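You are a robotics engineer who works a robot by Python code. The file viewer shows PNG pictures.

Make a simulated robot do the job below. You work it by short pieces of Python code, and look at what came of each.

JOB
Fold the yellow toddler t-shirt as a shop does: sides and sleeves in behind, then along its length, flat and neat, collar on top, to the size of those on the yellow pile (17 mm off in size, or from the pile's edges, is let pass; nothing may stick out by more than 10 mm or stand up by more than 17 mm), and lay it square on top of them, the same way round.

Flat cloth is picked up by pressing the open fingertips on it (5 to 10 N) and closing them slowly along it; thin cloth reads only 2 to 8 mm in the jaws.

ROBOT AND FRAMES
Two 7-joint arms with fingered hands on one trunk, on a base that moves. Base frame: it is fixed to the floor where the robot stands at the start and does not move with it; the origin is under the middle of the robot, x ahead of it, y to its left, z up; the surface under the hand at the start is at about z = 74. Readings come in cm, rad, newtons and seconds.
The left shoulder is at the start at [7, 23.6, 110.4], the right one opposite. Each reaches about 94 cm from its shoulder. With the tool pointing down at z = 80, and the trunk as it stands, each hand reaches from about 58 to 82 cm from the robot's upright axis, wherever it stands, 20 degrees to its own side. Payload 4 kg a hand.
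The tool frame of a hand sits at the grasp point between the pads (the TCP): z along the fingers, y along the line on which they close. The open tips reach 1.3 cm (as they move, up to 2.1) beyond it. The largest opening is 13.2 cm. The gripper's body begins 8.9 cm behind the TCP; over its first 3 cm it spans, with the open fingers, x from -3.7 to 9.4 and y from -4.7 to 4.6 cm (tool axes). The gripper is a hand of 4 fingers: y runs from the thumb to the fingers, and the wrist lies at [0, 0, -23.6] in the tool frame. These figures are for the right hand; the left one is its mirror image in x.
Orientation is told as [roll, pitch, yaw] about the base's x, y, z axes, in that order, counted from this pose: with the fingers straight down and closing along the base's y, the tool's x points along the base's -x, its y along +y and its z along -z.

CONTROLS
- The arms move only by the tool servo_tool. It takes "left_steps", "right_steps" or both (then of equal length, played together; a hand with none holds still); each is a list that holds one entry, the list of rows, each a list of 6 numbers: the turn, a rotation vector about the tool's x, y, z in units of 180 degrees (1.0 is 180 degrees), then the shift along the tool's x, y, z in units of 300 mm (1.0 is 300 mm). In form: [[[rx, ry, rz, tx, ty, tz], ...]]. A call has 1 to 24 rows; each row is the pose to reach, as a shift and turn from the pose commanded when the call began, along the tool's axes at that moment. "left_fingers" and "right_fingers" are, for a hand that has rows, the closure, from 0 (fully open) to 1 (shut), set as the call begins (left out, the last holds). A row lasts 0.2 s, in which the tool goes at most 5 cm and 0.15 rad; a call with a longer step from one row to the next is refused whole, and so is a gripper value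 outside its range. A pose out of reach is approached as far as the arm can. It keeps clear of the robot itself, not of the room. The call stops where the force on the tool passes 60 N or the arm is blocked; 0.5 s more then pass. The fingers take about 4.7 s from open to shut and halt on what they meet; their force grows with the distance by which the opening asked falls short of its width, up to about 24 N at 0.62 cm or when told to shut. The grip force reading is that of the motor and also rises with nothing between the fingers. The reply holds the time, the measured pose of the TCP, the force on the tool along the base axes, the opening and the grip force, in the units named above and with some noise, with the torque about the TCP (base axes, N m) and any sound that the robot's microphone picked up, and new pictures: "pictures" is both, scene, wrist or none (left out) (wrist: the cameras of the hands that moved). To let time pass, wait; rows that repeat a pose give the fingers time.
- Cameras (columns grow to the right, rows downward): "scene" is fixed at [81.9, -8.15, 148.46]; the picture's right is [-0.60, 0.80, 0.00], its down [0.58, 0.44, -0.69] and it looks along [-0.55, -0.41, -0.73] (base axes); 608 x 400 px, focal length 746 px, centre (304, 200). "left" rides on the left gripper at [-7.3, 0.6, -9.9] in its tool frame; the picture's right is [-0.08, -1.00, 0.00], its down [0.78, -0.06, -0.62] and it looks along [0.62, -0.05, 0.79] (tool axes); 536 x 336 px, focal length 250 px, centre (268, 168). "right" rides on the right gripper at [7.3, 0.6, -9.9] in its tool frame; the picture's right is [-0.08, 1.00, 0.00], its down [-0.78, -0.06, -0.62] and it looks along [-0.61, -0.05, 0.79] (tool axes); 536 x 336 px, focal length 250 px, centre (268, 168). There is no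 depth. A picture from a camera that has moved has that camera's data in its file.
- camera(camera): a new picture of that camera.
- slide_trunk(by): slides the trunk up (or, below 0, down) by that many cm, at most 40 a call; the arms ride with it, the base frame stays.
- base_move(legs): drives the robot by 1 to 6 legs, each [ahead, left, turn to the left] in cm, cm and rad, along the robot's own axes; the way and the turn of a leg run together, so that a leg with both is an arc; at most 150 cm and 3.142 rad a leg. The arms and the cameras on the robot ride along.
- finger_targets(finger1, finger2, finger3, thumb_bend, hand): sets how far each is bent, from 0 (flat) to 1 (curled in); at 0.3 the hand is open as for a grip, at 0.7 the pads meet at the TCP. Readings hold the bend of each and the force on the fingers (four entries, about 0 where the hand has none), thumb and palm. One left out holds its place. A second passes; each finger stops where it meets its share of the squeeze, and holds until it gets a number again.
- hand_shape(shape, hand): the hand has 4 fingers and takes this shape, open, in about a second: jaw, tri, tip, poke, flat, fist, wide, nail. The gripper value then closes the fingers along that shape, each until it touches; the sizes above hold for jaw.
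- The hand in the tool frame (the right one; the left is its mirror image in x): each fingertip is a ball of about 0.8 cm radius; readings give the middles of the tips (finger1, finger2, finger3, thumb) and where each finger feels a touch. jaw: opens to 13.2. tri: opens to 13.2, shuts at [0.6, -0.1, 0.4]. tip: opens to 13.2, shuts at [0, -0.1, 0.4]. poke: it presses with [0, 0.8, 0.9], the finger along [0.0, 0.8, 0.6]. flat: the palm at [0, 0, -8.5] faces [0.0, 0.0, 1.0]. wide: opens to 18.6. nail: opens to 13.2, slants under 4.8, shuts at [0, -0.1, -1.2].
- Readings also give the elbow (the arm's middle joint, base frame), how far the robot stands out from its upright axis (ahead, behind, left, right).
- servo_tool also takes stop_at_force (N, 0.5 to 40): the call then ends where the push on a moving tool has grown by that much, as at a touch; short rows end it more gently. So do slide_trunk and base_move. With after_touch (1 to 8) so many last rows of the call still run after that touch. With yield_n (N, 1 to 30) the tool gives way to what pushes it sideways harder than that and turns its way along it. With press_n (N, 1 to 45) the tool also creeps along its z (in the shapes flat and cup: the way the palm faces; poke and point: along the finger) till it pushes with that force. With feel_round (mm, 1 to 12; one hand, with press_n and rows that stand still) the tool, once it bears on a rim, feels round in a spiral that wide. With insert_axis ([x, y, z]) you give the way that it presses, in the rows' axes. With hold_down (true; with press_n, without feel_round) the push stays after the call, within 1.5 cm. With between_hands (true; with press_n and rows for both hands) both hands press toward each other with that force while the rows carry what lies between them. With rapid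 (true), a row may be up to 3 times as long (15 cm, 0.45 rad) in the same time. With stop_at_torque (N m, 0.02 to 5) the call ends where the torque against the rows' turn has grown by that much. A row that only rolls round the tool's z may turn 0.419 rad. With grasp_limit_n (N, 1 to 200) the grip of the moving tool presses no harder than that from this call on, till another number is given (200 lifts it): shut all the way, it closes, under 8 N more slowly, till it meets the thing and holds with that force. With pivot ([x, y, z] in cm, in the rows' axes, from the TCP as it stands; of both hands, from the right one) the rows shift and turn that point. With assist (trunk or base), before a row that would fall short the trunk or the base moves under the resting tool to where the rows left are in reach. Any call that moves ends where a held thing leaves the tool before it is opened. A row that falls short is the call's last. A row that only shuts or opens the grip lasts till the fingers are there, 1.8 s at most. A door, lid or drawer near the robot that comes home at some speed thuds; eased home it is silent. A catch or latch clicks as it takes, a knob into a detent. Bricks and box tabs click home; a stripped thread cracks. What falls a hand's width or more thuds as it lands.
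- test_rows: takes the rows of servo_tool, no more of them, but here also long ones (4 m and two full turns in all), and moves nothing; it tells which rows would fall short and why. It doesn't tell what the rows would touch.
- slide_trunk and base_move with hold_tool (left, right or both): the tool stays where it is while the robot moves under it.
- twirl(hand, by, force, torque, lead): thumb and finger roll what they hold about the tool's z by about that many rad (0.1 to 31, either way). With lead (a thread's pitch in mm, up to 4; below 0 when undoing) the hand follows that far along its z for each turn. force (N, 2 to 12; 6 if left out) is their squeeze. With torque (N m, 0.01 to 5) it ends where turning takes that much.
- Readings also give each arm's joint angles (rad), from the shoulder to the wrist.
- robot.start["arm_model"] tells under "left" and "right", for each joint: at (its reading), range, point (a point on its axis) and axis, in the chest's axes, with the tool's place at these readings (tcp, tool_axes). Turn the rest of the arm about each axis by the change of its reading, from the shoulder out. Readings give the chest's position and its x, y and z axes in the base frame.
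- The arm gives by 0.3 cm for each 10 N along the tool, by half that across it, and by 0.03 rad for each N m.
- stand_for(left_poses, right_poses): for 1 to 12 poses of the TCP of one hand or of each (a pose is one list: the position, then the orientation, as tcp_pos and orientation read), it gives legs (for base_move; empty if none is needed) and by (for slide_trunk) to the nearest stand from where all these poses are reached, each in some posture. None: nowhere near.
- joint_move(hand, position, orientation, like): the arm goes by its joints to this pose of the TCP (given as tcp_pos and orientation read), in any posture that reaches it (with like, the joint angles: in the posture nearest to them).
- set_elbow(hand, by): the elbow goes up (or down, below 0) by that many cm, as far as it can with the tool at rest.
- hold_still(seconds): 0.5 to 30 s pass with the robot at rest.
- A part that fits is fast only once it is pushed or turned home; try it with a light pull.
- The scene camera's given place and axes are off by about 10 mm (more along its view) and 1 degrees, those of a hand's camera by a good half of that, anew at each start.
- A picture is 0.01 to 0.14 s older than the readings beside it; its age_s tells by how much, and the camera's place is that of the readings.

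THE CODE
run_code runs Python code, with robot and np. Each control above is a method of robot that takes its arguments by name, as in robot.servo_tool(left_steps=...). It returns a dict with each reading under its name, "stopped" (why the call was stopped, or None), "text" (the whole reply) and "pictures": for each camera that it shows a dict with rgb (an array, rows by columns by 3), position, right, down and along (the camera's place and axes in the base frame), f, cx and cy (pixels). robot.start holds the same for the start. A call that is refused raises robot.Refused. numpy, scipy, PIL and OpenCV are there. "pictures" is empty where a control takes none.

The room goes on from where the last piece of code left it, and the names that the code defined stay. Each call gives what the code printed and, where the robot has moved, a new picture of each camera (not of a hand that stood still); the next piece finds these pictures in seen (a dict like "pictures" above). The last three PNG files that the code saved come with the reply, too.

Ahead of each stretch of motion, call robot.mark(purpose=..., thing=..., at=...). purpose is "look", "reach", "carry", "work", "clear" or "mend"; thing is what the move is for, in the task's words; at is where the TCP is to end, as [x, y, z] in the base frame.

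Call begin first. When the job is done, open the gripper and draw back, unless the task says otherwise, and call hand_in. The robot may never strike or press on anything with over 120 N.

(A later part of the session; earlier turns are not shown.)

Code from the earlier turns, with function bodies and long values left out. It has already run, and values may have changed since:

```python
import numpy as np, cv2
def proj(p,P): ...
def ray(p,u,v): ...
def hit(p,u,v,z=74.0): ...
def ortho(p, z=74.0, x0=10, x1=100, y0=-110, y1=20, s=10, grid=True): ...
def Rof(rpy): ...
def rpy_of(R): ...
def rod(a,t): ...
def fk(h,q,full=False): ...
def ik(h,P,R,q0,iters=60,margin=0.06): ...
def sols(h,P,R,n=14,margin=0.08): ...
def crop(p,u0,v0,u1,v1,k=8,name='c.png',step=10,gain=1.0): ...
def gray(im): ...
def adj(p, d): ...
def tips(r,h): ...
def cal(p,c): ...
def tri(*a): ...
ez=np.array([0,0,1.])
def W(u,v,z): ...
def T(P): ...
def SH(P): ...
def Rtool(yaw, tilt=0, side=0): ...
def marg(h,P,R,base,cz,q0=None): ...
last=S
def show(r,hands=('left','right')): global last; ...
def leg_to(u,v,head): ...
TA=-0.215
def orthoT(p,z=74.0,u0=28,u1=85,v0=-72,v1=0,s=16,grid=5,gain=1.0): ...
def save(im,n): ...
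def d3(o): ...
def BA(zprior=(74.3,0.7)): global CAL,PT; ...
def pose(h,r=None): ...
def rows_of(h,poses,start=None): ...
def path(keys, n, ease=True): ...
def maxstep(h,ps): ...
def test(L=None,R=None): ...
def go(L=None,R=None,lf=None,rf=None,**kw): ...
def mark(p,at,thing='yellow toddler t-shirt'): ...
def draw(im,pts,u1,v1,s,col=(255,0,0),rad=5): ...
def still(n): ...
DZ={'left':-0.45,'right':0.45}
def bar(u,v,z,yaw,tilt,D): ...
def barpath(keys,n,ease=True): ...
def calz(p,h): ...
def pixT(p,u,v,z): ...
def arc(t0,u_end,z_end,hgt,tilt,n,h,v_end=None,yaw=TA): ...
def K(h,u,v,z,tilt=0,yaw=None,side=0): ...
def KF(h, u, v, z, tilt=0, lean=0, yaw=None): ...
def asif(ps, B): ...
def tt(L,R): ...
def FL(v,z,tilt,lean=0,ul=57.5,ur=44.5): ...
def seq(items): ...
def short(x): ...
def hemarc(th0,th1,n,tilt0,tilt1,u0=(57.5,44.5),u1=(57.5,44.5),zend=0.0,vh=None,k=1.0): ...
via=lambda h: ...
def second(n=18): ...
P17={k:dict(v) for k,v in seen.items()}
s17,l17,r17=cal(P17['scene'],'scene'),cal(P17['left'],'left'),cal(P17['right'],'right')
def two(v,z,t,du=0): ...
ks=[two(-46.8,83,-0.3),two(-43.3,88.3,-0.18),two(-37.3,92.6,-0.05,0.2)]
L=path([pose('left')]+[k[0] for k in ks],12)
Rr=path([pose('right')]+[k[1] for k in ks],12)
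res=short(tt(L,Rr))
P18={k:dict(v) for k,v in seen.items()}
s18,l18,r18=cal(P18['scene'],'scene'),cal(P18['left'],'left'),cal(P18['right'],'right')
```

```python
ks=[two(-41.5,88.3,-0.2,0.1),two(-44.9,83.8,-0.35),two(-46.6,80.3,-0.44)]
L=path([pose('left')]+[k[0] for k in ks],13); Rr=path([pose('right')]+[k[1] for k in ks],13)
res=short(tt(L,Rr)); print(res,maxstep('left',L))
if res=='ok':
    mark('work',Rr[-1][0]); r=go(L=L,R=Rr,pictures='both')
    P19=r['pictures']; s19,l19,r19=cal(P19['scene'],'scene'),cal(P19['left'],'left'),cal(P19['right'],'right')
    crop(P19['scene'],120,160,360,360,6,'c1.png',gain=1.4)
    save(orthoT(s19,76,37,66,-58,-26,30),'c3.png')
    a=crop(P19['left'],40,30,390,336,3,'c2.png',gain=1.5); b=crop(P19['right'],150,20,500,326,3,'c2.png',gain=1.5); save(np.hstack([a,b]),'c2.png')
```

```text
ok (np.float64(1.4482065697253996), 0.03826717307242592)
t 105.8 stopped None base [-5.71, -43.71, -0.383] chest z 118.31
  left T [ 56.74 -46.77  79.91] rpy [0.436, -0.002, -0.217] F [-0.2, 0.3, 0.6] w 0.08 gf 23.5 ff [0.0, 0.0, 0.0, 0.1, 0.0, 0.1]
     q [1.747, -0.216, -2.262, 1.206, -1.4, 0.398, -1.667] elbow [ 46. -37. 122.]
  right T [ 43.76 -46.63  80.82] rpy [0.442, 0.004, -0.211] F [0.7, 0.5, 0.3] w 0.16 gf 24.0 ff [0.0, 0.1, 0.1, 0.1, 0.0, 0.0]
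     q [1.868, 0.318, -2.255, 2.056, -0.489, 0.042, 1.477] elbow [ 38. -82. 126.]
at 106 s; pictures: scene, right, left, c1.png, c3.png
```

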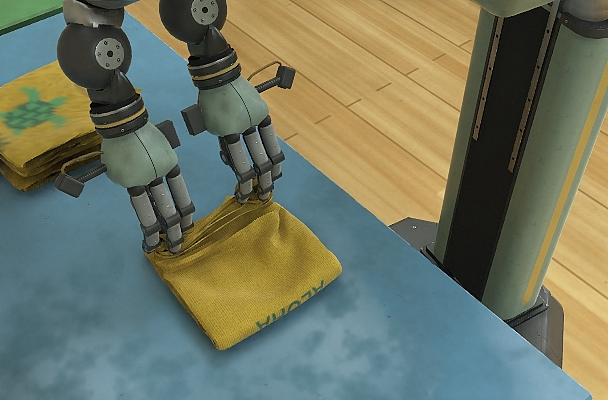

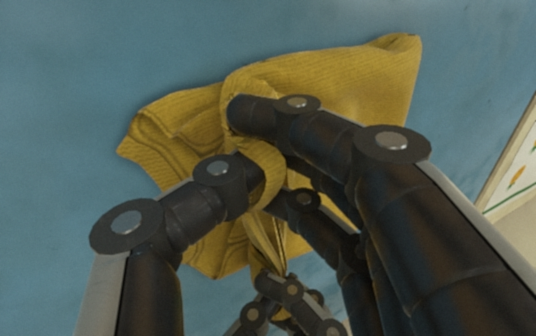

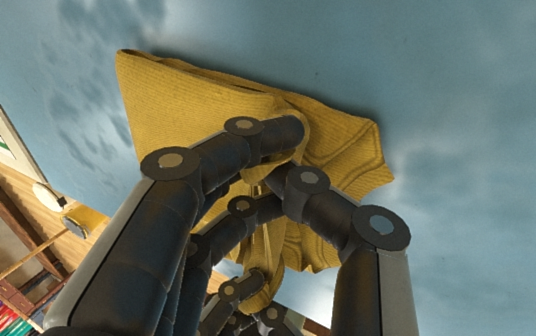

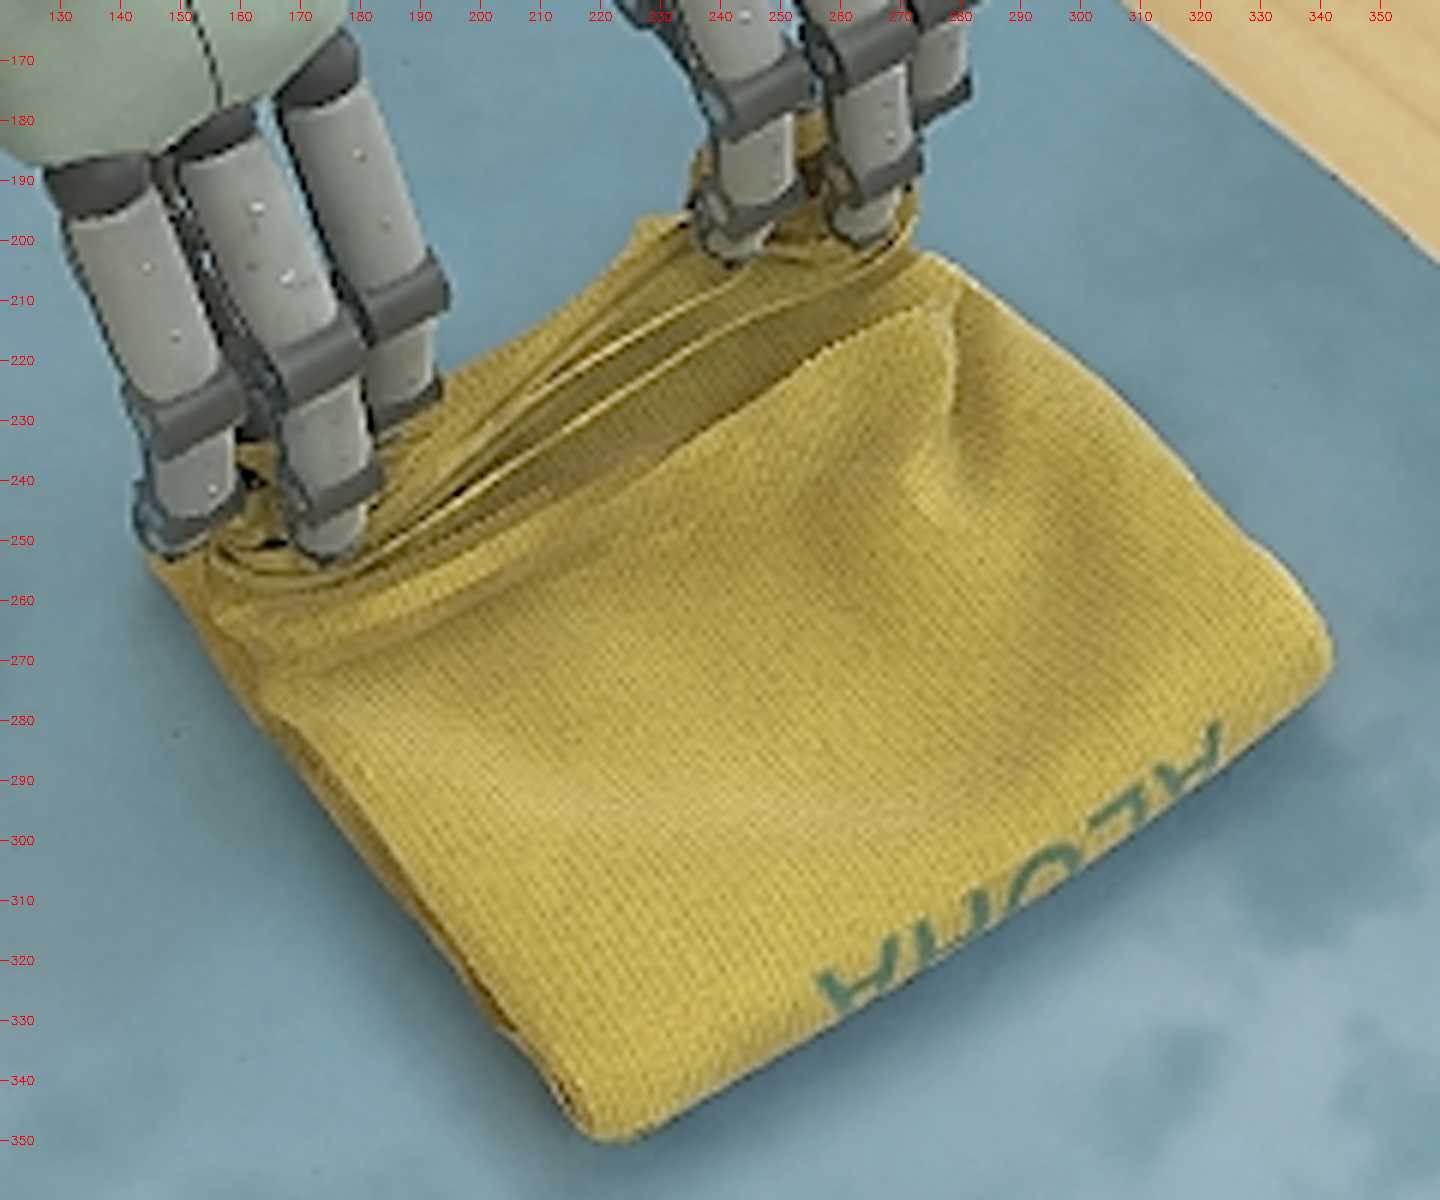

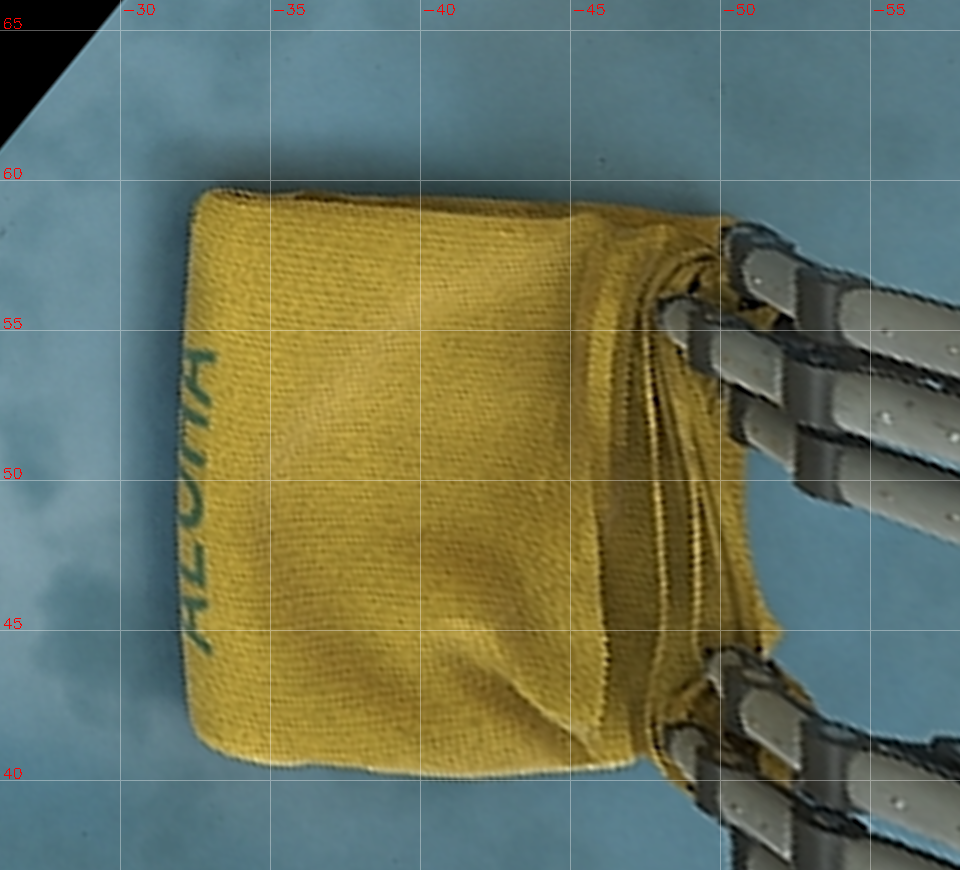

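```python
ks=[two(-47.0,80.4,-0.42),two(-47.4,80.6,-0.38)]
L=path([pose('left')]+[k[0] for k in ks],7,ease=False); Rr=path([pose('right')]+[k[1] for k in ks],7,ease=False)
ks=[ks[-1],two(-48.6,82.5,-0.25),two(-48,87,-0.05)]
L+=path([k[0] for k in ks],7); Rr+=path([k[1] for k in ks],7)
res=short(tt(L,Rr)); print(res,maxstep('left',L))
if res=='ok':
    mark('clear',Rr[-1][0]); r=go(L=L,R=Rr,lf=0.66,rf=0.66)
```

```text
ok (np.float64(1.1917256621450747), 0.05634402700677163)
t 109.8 stopped None base [-5.71, -43.72, -0.383] chest z 118.33
  left T [ 56.81 -48.02  86.58] rpy [0.051, -0.004, -0.216] F [0.2, -0.1, 0.3] w 4.52 gf 0.0 ff [0.0, 0.1, 0.0, 0.0, 0.1, 0.0]
     q [1.915, 0.166, -2.073, 1.62, -1.164, 0.312, -1.552] elbow [ 48. -24. 129.]
  right T [ 43.66 -48.    87.46] rpy [0.049, -0.005, -0.216] F [0.2, 0.2, 0.0] w 4.49 gf 0.0 ff [0.0, 0.0, 0.0, 0.1, 0.1, 0.1]
     q [2.077, 0.084, -2.084, 2.032, -0.895, 0.243, 1.747] elbow [ 38. -73. 134.]
at 110 s; pictures: scene, right, left
```

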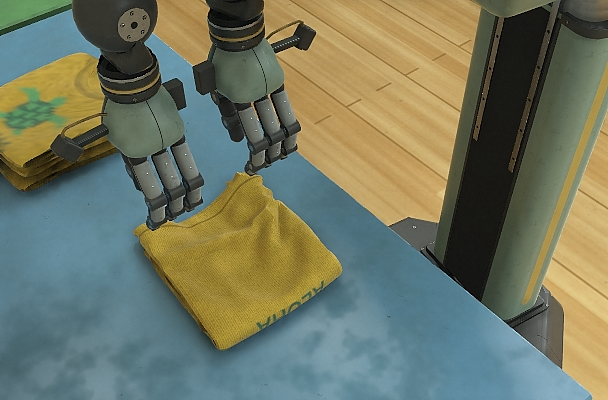

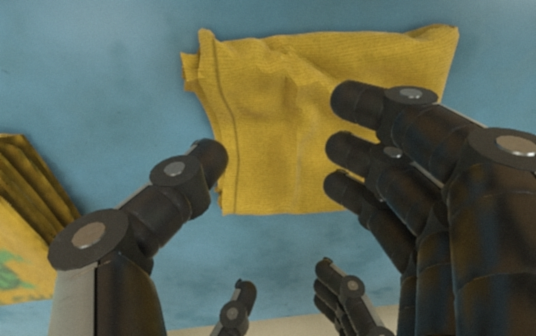

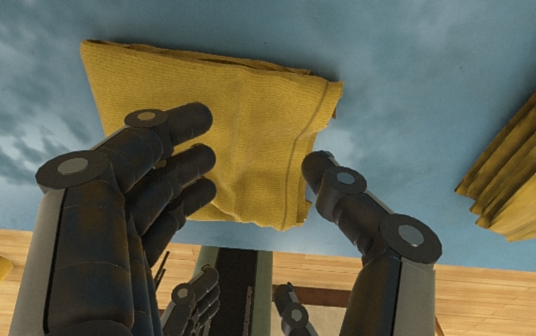

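```python
P20={k:dict(v) for k,v in seen.items()}
s20,l20,r20=cal(P20['scene'],'scene'),cal(P20['left'],'left'),cal(P20['right'],'right')
crop(P20['scene'],120,160,360,360,6,'c1.png',gain=1.4)
a=crop(P20['left'],70,20,360,240,5,'c2.png',gain=1.5); b=crop(P20['right'],170,10,470,230,5,'c3.png',gain=1.5)
```

```text
at 110 s; pictures: c1.png, c2.png, c3.png
```

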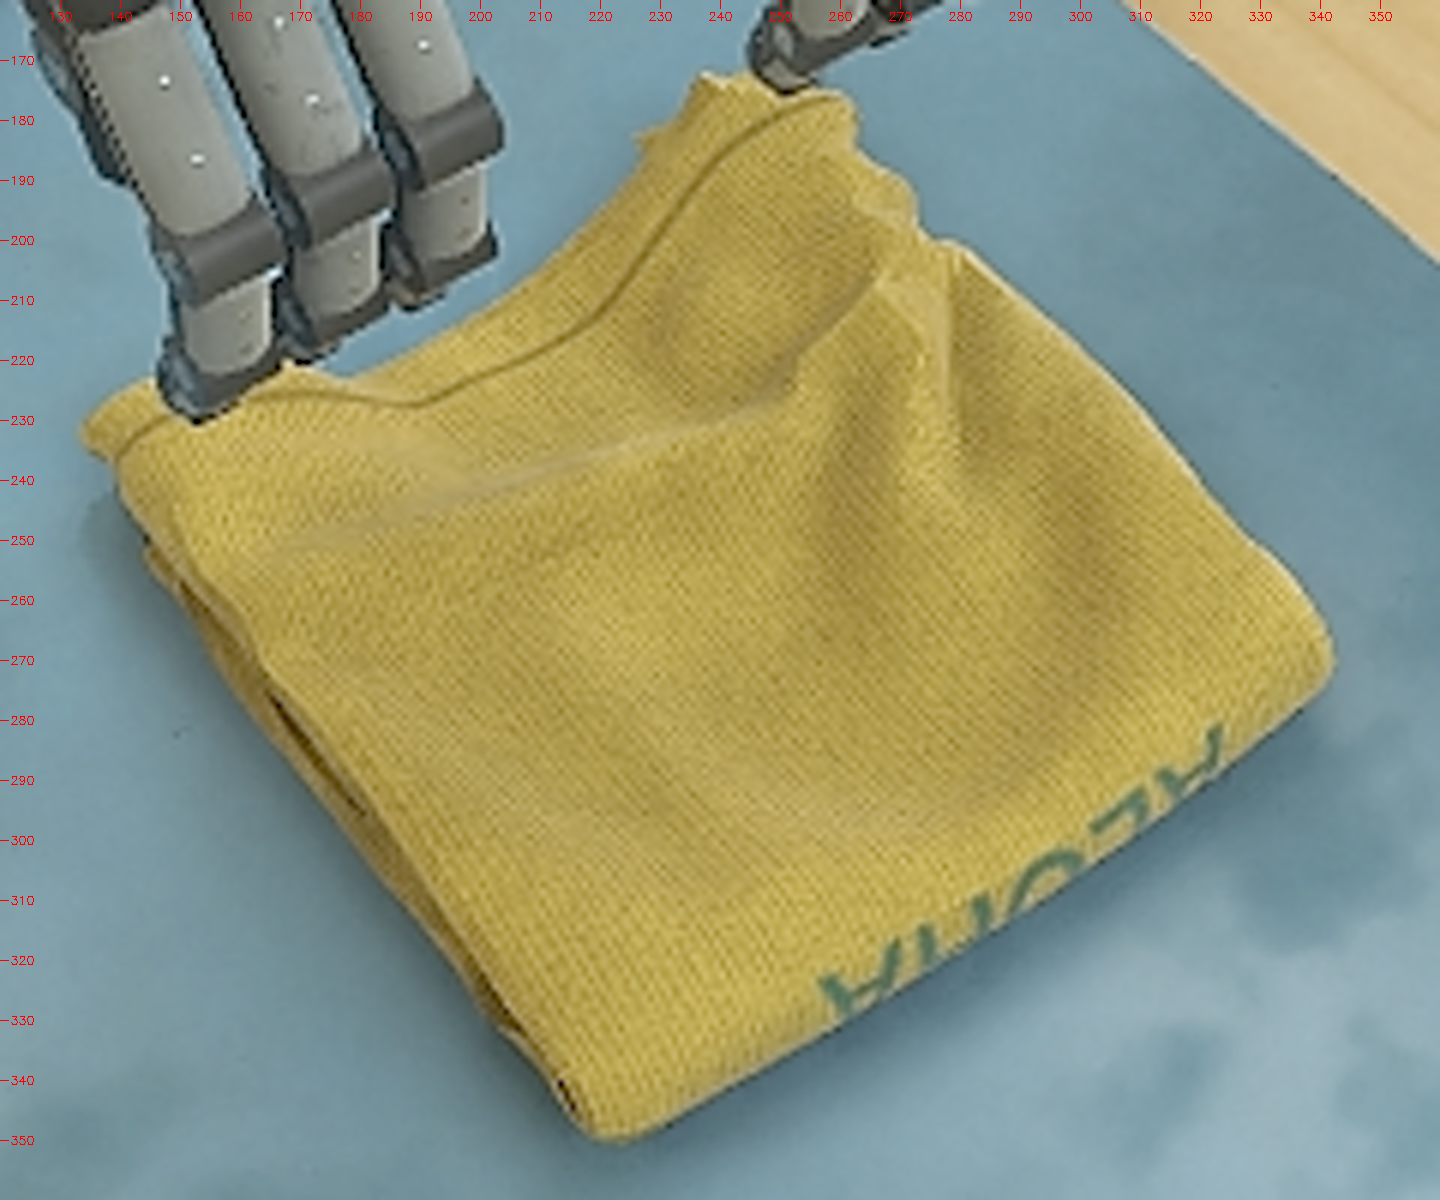

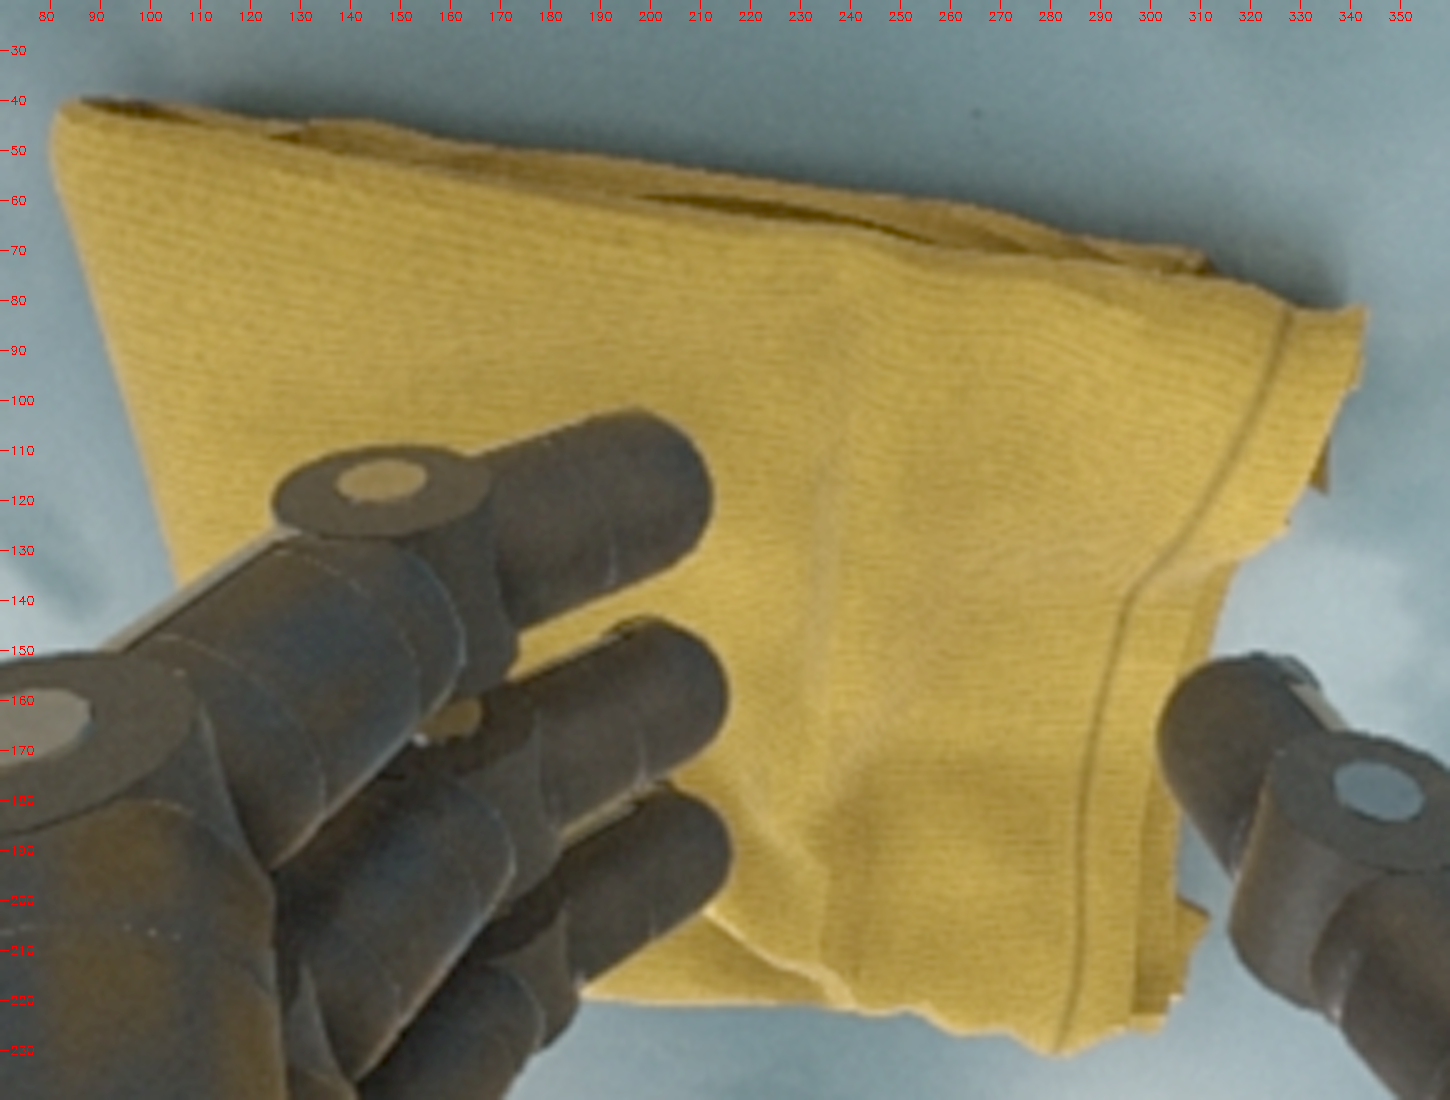

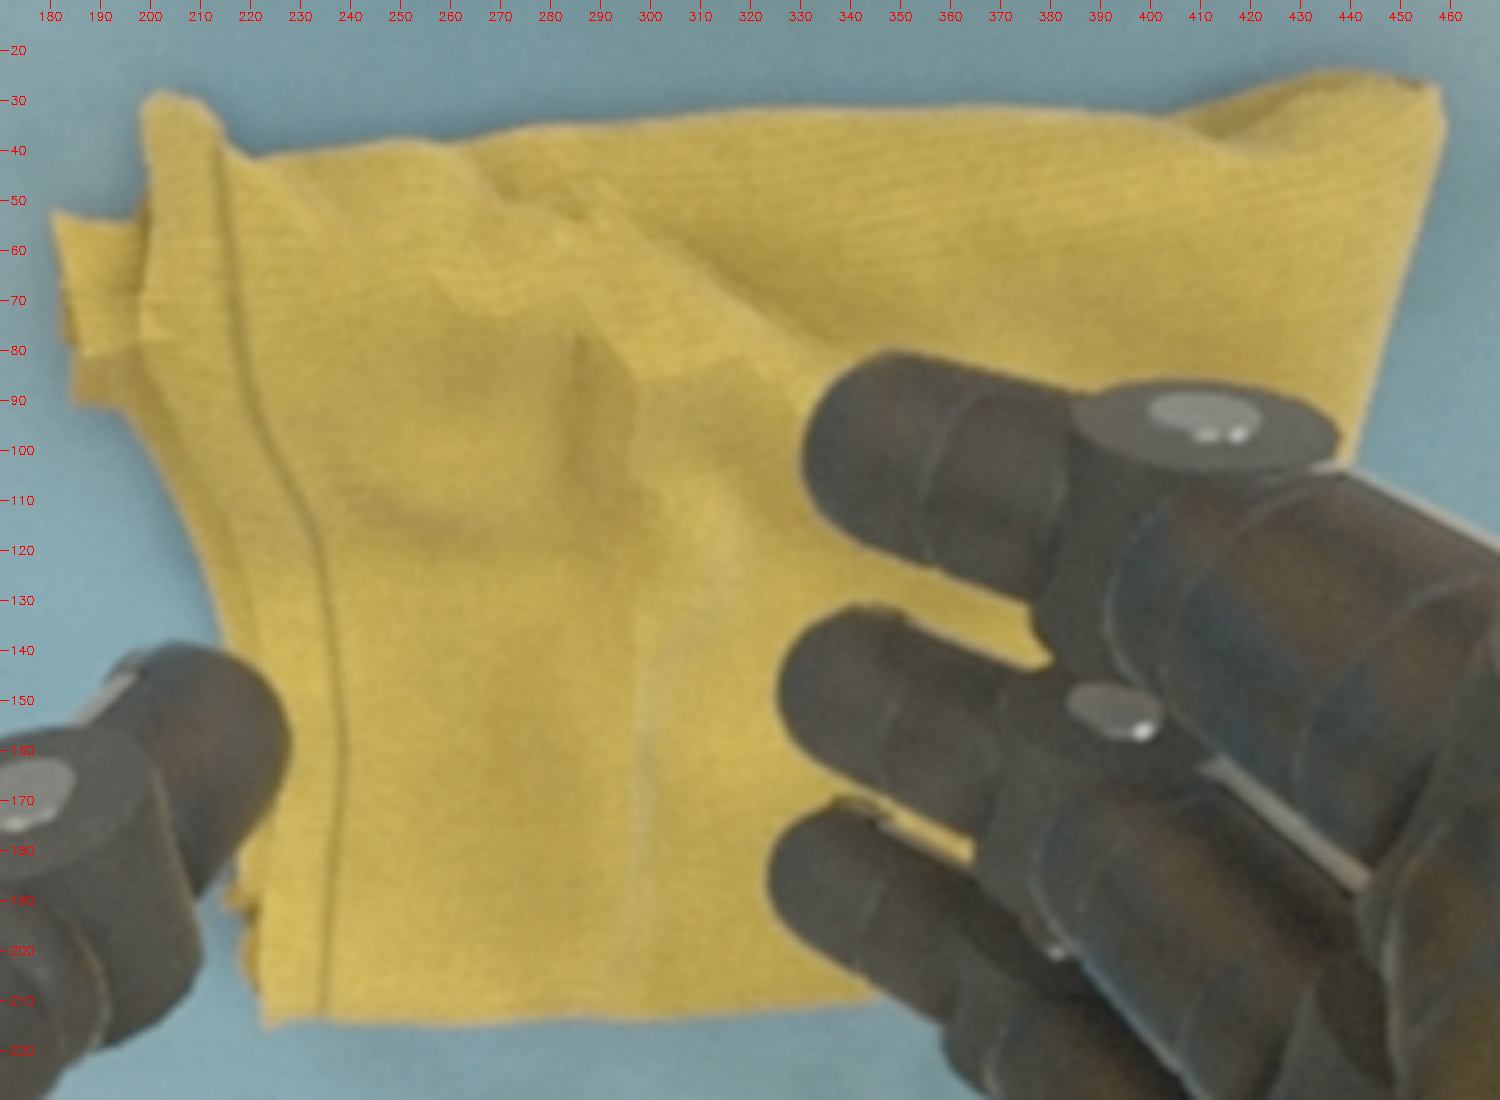

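```python
def fixz(p,h):
    q=dict(p); q['position']=p['position']-DZ[h]*ez*FZ; return q
FZ=1.0
lz,rz=fixz(l20,'left'),fixz(r20,'right')
def TT(n,*a):
    X,e=tri(*a); print(n,T(X).round(1),np.abs(e).max().round(1)); return X
TT('far hem corner',(s20,(133.5,232)),(lz,(343,81)),(rz,(223,215)))
TT('far stitch end',(s20,(139.5,236)),(lz,(327.5,82)),(rz,(234,213)))
TT('near stitch end',(s20,(259,176)),(lz,(281,230)),(rz,(213.5,39)))
TT('near flap tip',(s20,(237.5,172)),(lz,(306,219)),(rz,(180.5,52)))
TT('stitch mid',(s20,(189,227.5)),(lz,(295,140)),(rz,(238,160)))
TT('near ridge',(s20,(276,212)),(lz,(233,214)),(rz,(288,55)))
TT('far fold corner',(s20,(220,349)),(lz,(82,42)))
TT('near fold corner',(s20,(342,270)),(rz,(458,30)))
TT('far shoulder',(s20,(144,252)),(lz,(310,70)))
print('collar tips',T(hit(lz,335.5,118,74.7)),T(hit(lz,312,203,74.7)),T(hit(rz,184,90,74.7)))
# dense stereo by plane sweep between the three views
def sweep(views,u0,u1,v0,v1,zs,s=6,win=13):
    def g(p,z):
        im=orthoT(p,z,u0,u1,v0,v1,s,grid=0).astype('f4'); m=((im[...,0]>im[...,2]*1.5)&(im[...,0]>70)).astype('f4'); return im,m
    return [np.prod([g(p,z)[1] for p in views],0) for z in zs]
save(np.hstack([orthoT(lz,77,37,64,-58,-28,22),orthoT(rz,77,37,64,-58,-28,22),orthoT(s20,77,37,64,-58,-28,22)]),'c1.png')
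```

```text
far hem corner [ 58.2 -53.9  76.9] 1.3
far stitch end [ 58.  -52.6  77. ] 0.8
near stitch end [ 40.1 -51.   77.8] 2.0
near flap tip [ 41.2 -54.   76.7] 4.6
stitch mid [ 51.7 -51.1  75.6] 2.0
near ridge [ 41.8 -45.4  76.8] 9.3
far fold corner [ 59.3 -32.9  76.1] 2.6
near fold corner [ 41.3 -32.9  75.7] 1.8
far shoulder [ 58.3 -51.4  75.2] 0.8
collar tips [ 53.863 -54.691  74.7  ] [ 42.038 -54.535  74.7  ] [ 44.375 -54.976  74.7  ]
at 110 s; pictures: c1.png
```

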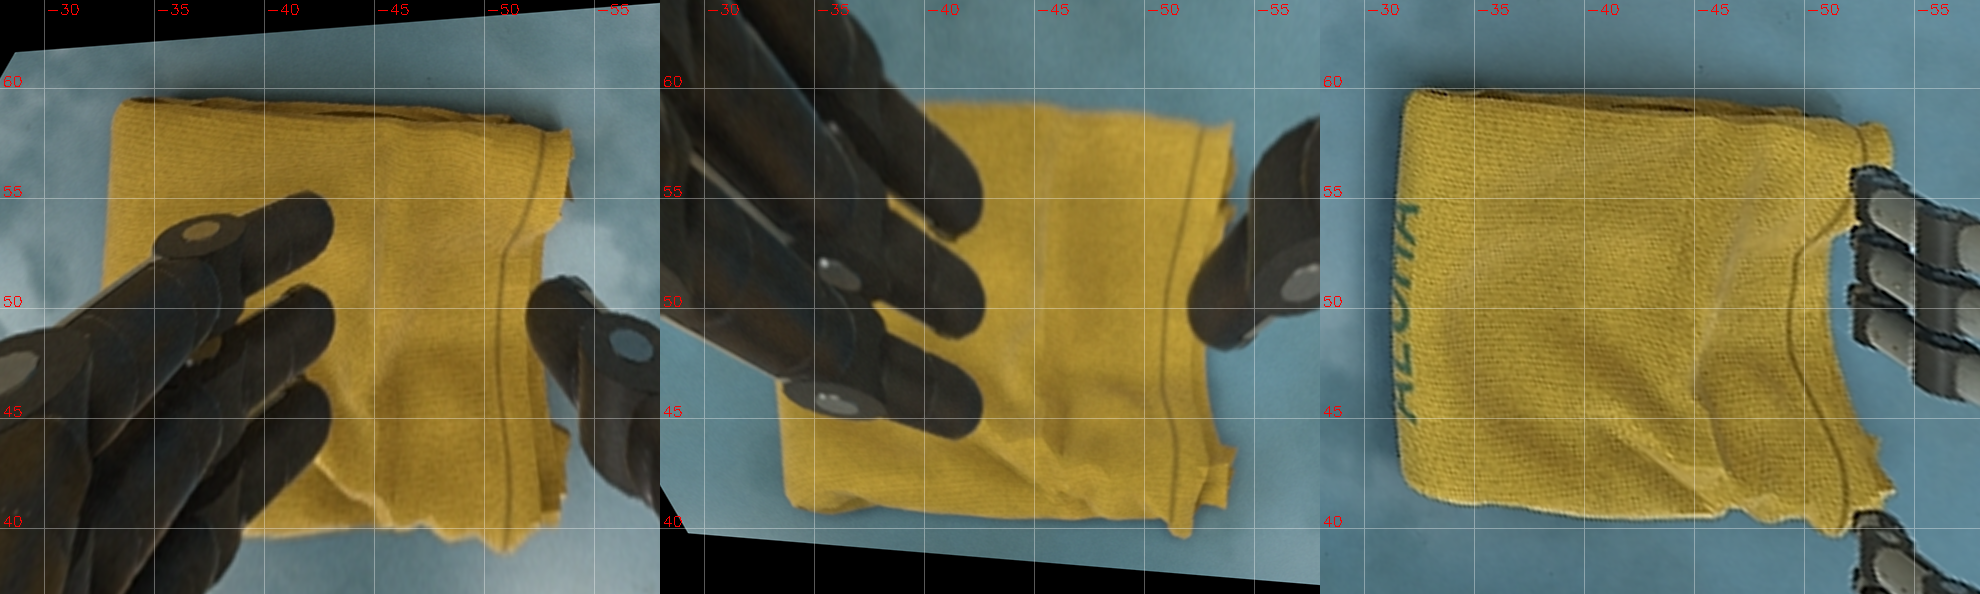

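```python
L=path([pose('left'),KF('left',57.0,-48.6,80),KF('left',57.0,-48.6,76.65)],9); L+=[L[-1]]*5
Rr=path([pose('right'),KF('right',40.2,-48.2,81.5),KF('right',39.7,-48.2,79.3)],9); Rr+=path([Rr[-1],KF('right',40.7,-48.1,77.8),KF('right',41.4,-48.0,76.6)],5)
res=short(tt(L,Rr)); print(res,maxstep('left',L),maxstep('right',Rr))
if res=='ok':
    mark('work',Rr[-1][0]); r=go(L=L,R=Rr)
    r=show(robot.servo_tool(left_steps=still(5),right_steps=still(5),press_n=7))
    L=path([pose('left'),KF('left',57,-48.3,80),KF('left',56.6,-41,83.5),KF('left',56.5,-33.5,82)],11)
    Rr=path([pose('right'),KF('right',41.5,-47.8,80),KF('right',43,-41,83.5),KF('right',44.2,-33.5,82)],11)
    res=short(tt(L,Rr)); print(res)
    if res=='ok': mark('reach',Rr[-1][0]-6*ez); go(L=L,R=Rr)
```

```text
ok (np.float64(1.3824160850592035), 0.010035574924699942) (np.float64(1.152175490975568), 0.008823368525300327)
t 113.8 stopped None base [-5.71, -43.71, -0.383] chest z 118.29
  left T [ 56.89 -48.49  76.18] rpy [0.007, 0.003, -0.216] F [0.3, -0.1, 2.2] w 4.45 gf 0.0 ff [0.0, 0.1, 0.0, 0.0, 0.0, 0.1]
     q [1.717, 0.145, -2.149, 1.522, -1.026, 0.171, -1.595] elbow [ 49. -25. 122.]
  right T [ 41.35 -47.96  77.02] rpy [0.0, 0.009, -0.213] F [0.2, 0.2, 0.7] w 4.49 gf 0.1 ff [0.0, 0.1, 0.1, 0.0, 0.0, 0.0]
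     q [1.869, -0.042, -2.213, 1.96, -0.86, 0.056, 1.754] elbow [ 41. -70. 127.]
t 115.3 stopped None base [-5.71, -43.71, -0.383] chest z 118.31
  left T [ 56.87 -48.47  75.95] rpy [0.009, 0.003, -0.216] F [0.0, 0.1, 7.2] w 4.45 gf 0.1 ff [0.1, 0.1, 0.0, 0.0, 0.0, 0.0]
     q [1.712, 0.14, -2.152, 1.515, -1.025, 0.169, -1.597] elbow [ 49. -25. 121.]
  right T [ 41.29 -47.98  76.53] rpy [0.003, 0.005, -0.211] F [0.3, 0.6, 4.6] w 4.45 gf 0.1 ff [0.1, 0.0, 0.0, 0.0, 0.0, 0.0]
     q [1.857, -0.042, -2.22, 1.957, -0.855, 0.042, 1.749] elbow [ 41. -70. 126.]
ok
t 118.4 stopped None base [-5.71, -43.71, -0.383] chest z 118.35
  left T [ 56.48 -33.49  81.18] rpy [-0.009, -0.002, -0.215] F [0.3, 0.1, 0.4] w 4.49 gf 0.0 ff [0.1, 0.0, 0.1, 0.0, 0.0, 0.1]
     q [1.89, 0.569, -2.21, 1.878, -1.045, 0.119, -1.721] elbow [ 47. -10. 126.]
  right T [ 44.33 -33.45  82.22] rpy [-0.002, -0.002, -0.223] F [0.3, 0.2, 0.2] w 4.45 gf 0.0 ff [0.1, 0.0, 0.0, 0.0, 0.1, 0.0]
     q [1.885, -0.349, -2.016, 1.576, -1.016, 0.288, 1.784] elbow [ 39. -59. 127.]
at 118 s; pictures: scene, right, left
```

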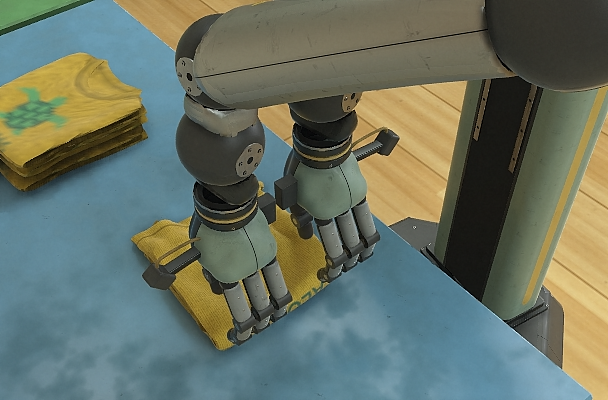

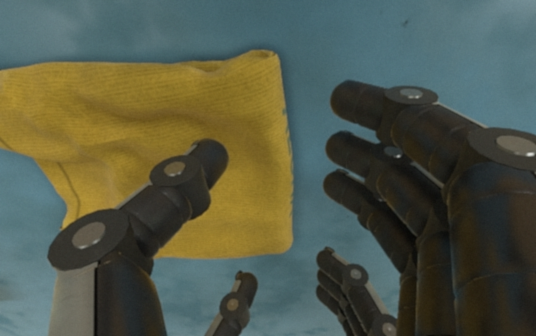

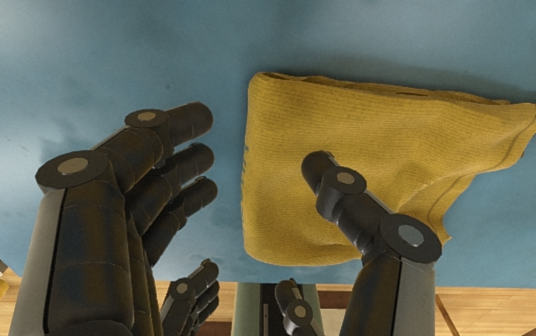

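```python
P21={k:dict(v) for k,v in seen.items()}
DZ={'left':-0.35,'right':0.3}
s21,l21,r21=cal(P21['scene'],'scene'),fixz(cal(P21['left'],'left'),'left'),fixz(cal(P21['right'],'right'),'right')
a=orthoT(l21,76.2,37,64,-58,-26,24); draw(a,tips(last,'left'),64,-26,24)
b=orthoT(r21,76.2,37,64,-58,-26,24); draw(b,tips(last,'right'),64,-26,24)
save(np.hstack([a,b]),'c1.png')
crop(P21['left'],230,55,536,280,5,'c2.png',gain=1.4); crop(P21['right'],0,35,306,270,5,'c3.png',gain=1.4)
```

```text
at 118 s; pictures: c1.png, c2.png, c3.png
```

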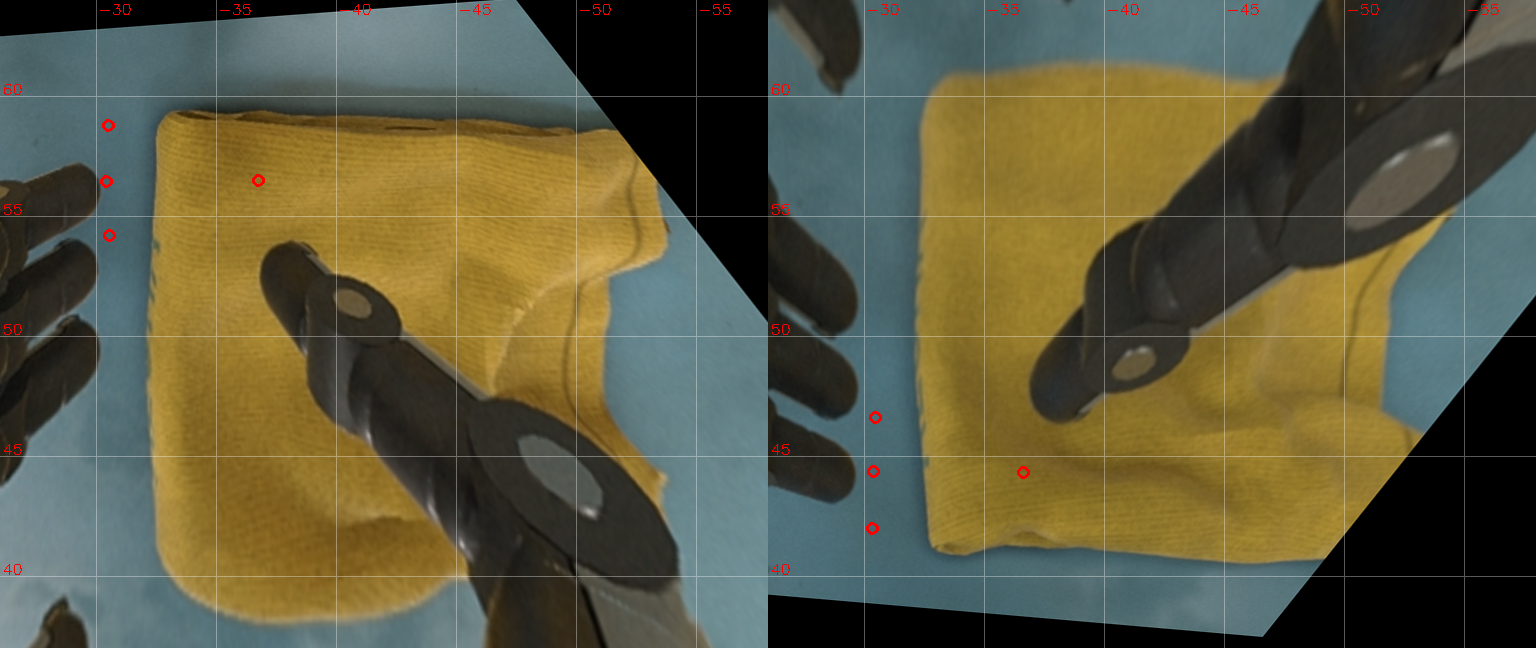

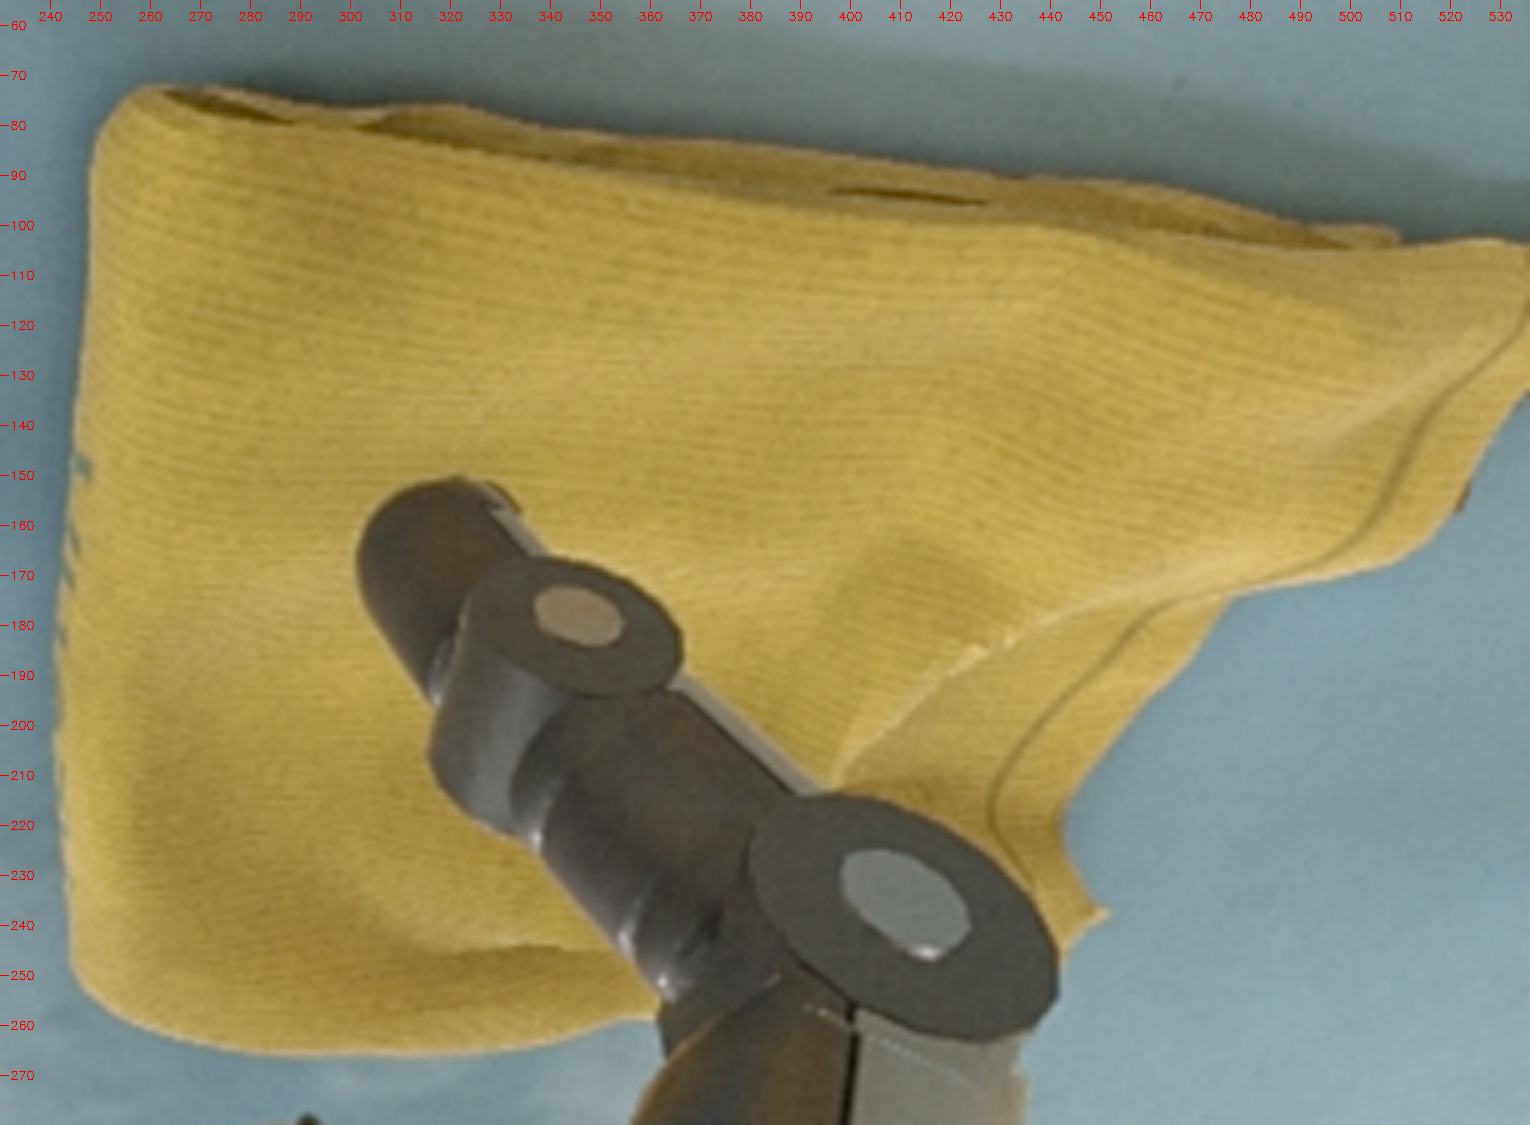

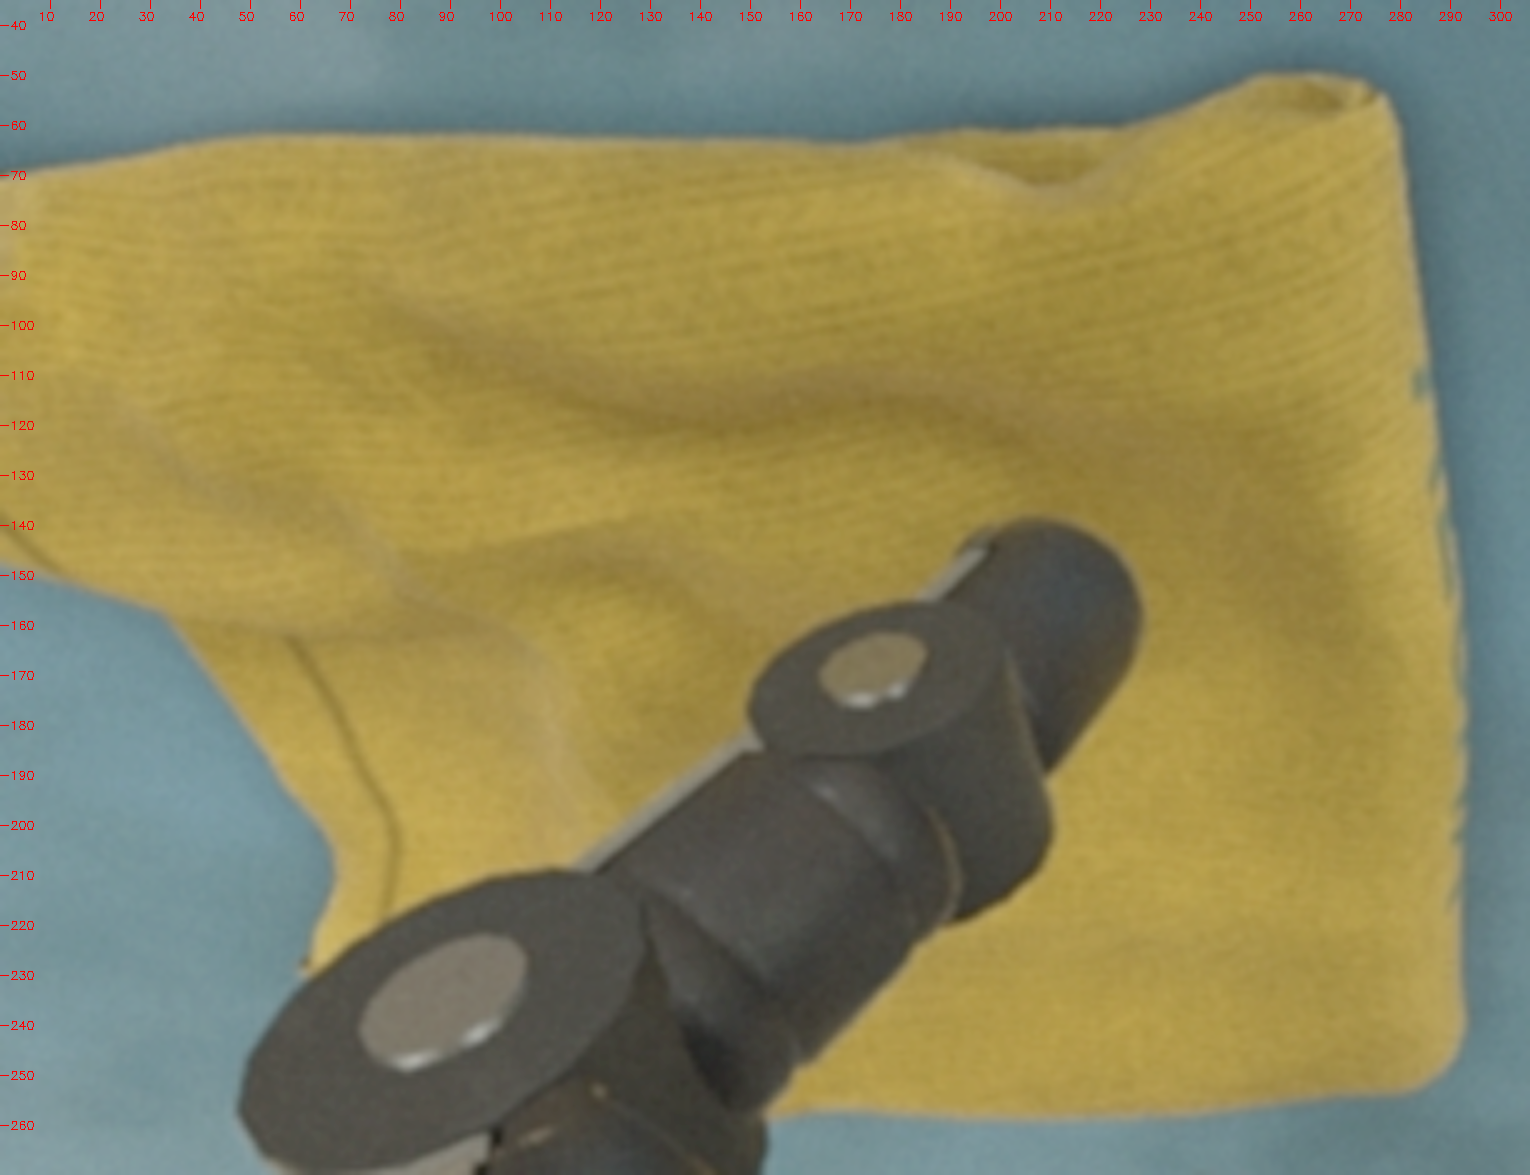

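```python
def pick(z,t=0.14,v=-33.45): return KF('left',56.3,v,z,t),KF('right',44.0,v,z,t)
ps=[pick(79),pick(76.2),pick(80,0.1,-34.5),pick(88,0,-38),pick(99,0,-42)]
print('pick',short(tt([p[0] for p in ps],[p[1] for p in ps])))
VP=-80.3
def lay(u,z,t,vp=None,yaw=None): return bar(u,VP if vp is None else vp,z,TA if yaw is None else yaw,t,12.3)
ls=[lay(43,103,0),lay(43,98,0),lay(53,91,-0.25),lay(59.5,84,-0.45),lay(62.5,84,-0.45),lay(65,85.5,-0.3),lay(65,91,-0.05)]
for B in [(4,-80,0),(8,-80,0),(11,-80,0),(8,-70,-0.2),(8,-62,-0.35),(11,-66,-0.3)]:
    L=[pick(99,0,-42)[0]]+asif([p[0] for p in ls],B); R=[pick(99,0,-42)[1]]+asif([p[1] for p in ls],B)
    res=tt(L,R); print(B,'ok' if len(res)==1 and 'every' in res[0] else [l[:260] for l in res])
```

```text
pick ok
(4, -80, 0) ['left hand would fall short: row 2, 5, 6, 7 (row 2: the arm would meet the other arm; short by 10.6 cm and 1.065 rad; another posture of the arm reaches the last pose; with assist the robot looks for a place from which the rows are in reach)', 'right hand would fall short: row 6, 7 (row 6: the arm would meet the other arm; short by 2.1 cm and 0.0 rad; another posture of the arm reaches the last pose; with assist the robot looks for a place from which the rows are in reach)']
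(8, -80, 0) ['left hand would fall short: row 2, 6 (row 2: the arm would meet the other arm; short by 13.2 cm and 1.047 rad; another posture of the arm reaches the last pose; with assist the robot looks for a place from which the rows are in reach)', 'right hand would fall short: row 7 (row 7: the arm would meet the other arm; short by 2.3 cm and 0.122 rad; another posture of the arm reaches the last pose; with assist the robot looks for a place from which the rows are in reach)']
(11, -80, 0) ['left hand would fall short: row 2 (row 2: the arm would meet the other arm; short by 15.4 cm and 1.047 rad; another posture of the arm reaches the last pose; with assist the robot looks for a place from which the rows are in reach)']
(8, -70, -0.2) ['left hand would fall short: row 2, 6 (row 2: the arm would meet the other arm; short by 15.0 cm and 1.309 rad; another posture of the arm reaches the last pose; with assist the robot looks for a place from which the rows are in reach)', 'right hand would fall short: row 6, 7 (row 6: the arm would meet the other arm; short by 2.1 cm and 0.0 rad; another posture of the arm reaches the last pose; with assist the robot looks for a place from which the rows are in reach)']
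(8, -62, -0.35) ['left hand would fall short: row 2, 5 (row 2: the arm would meet the other arm; short by 15.0 cm and 1.449 rad; another posture of the arm reaches the last pose; with assist the robot looks for a place from which the rows are in reach)', 'right hand would fall short: row 5, 6, 7 (row 5: the arm would meet the other arm; short by 3.4 cm and 0.07 rad; another posture of the arm reaches the last pose; with assist the robot looks for a place from which the rows are in reach)']
(11, -66, -0.3) ['left hand would fall short: row 2, 5, 6 (row 2: the arm would meet the other arm; short by 17.3 cm and 1.396 rad; another posture of the arm reaches the last pose; with assist the robot looks for a place from which the rows are in reach)', 'right hand would fall short: row 5, 6 (row 5: the arm would meet the other arm; short by 0.4 cm and 0.017 rad; another posture of the arm reaches the last pose; with assist the robot looks for a place from which the rows are in reach)']
at 118 s; pictures: scene
```

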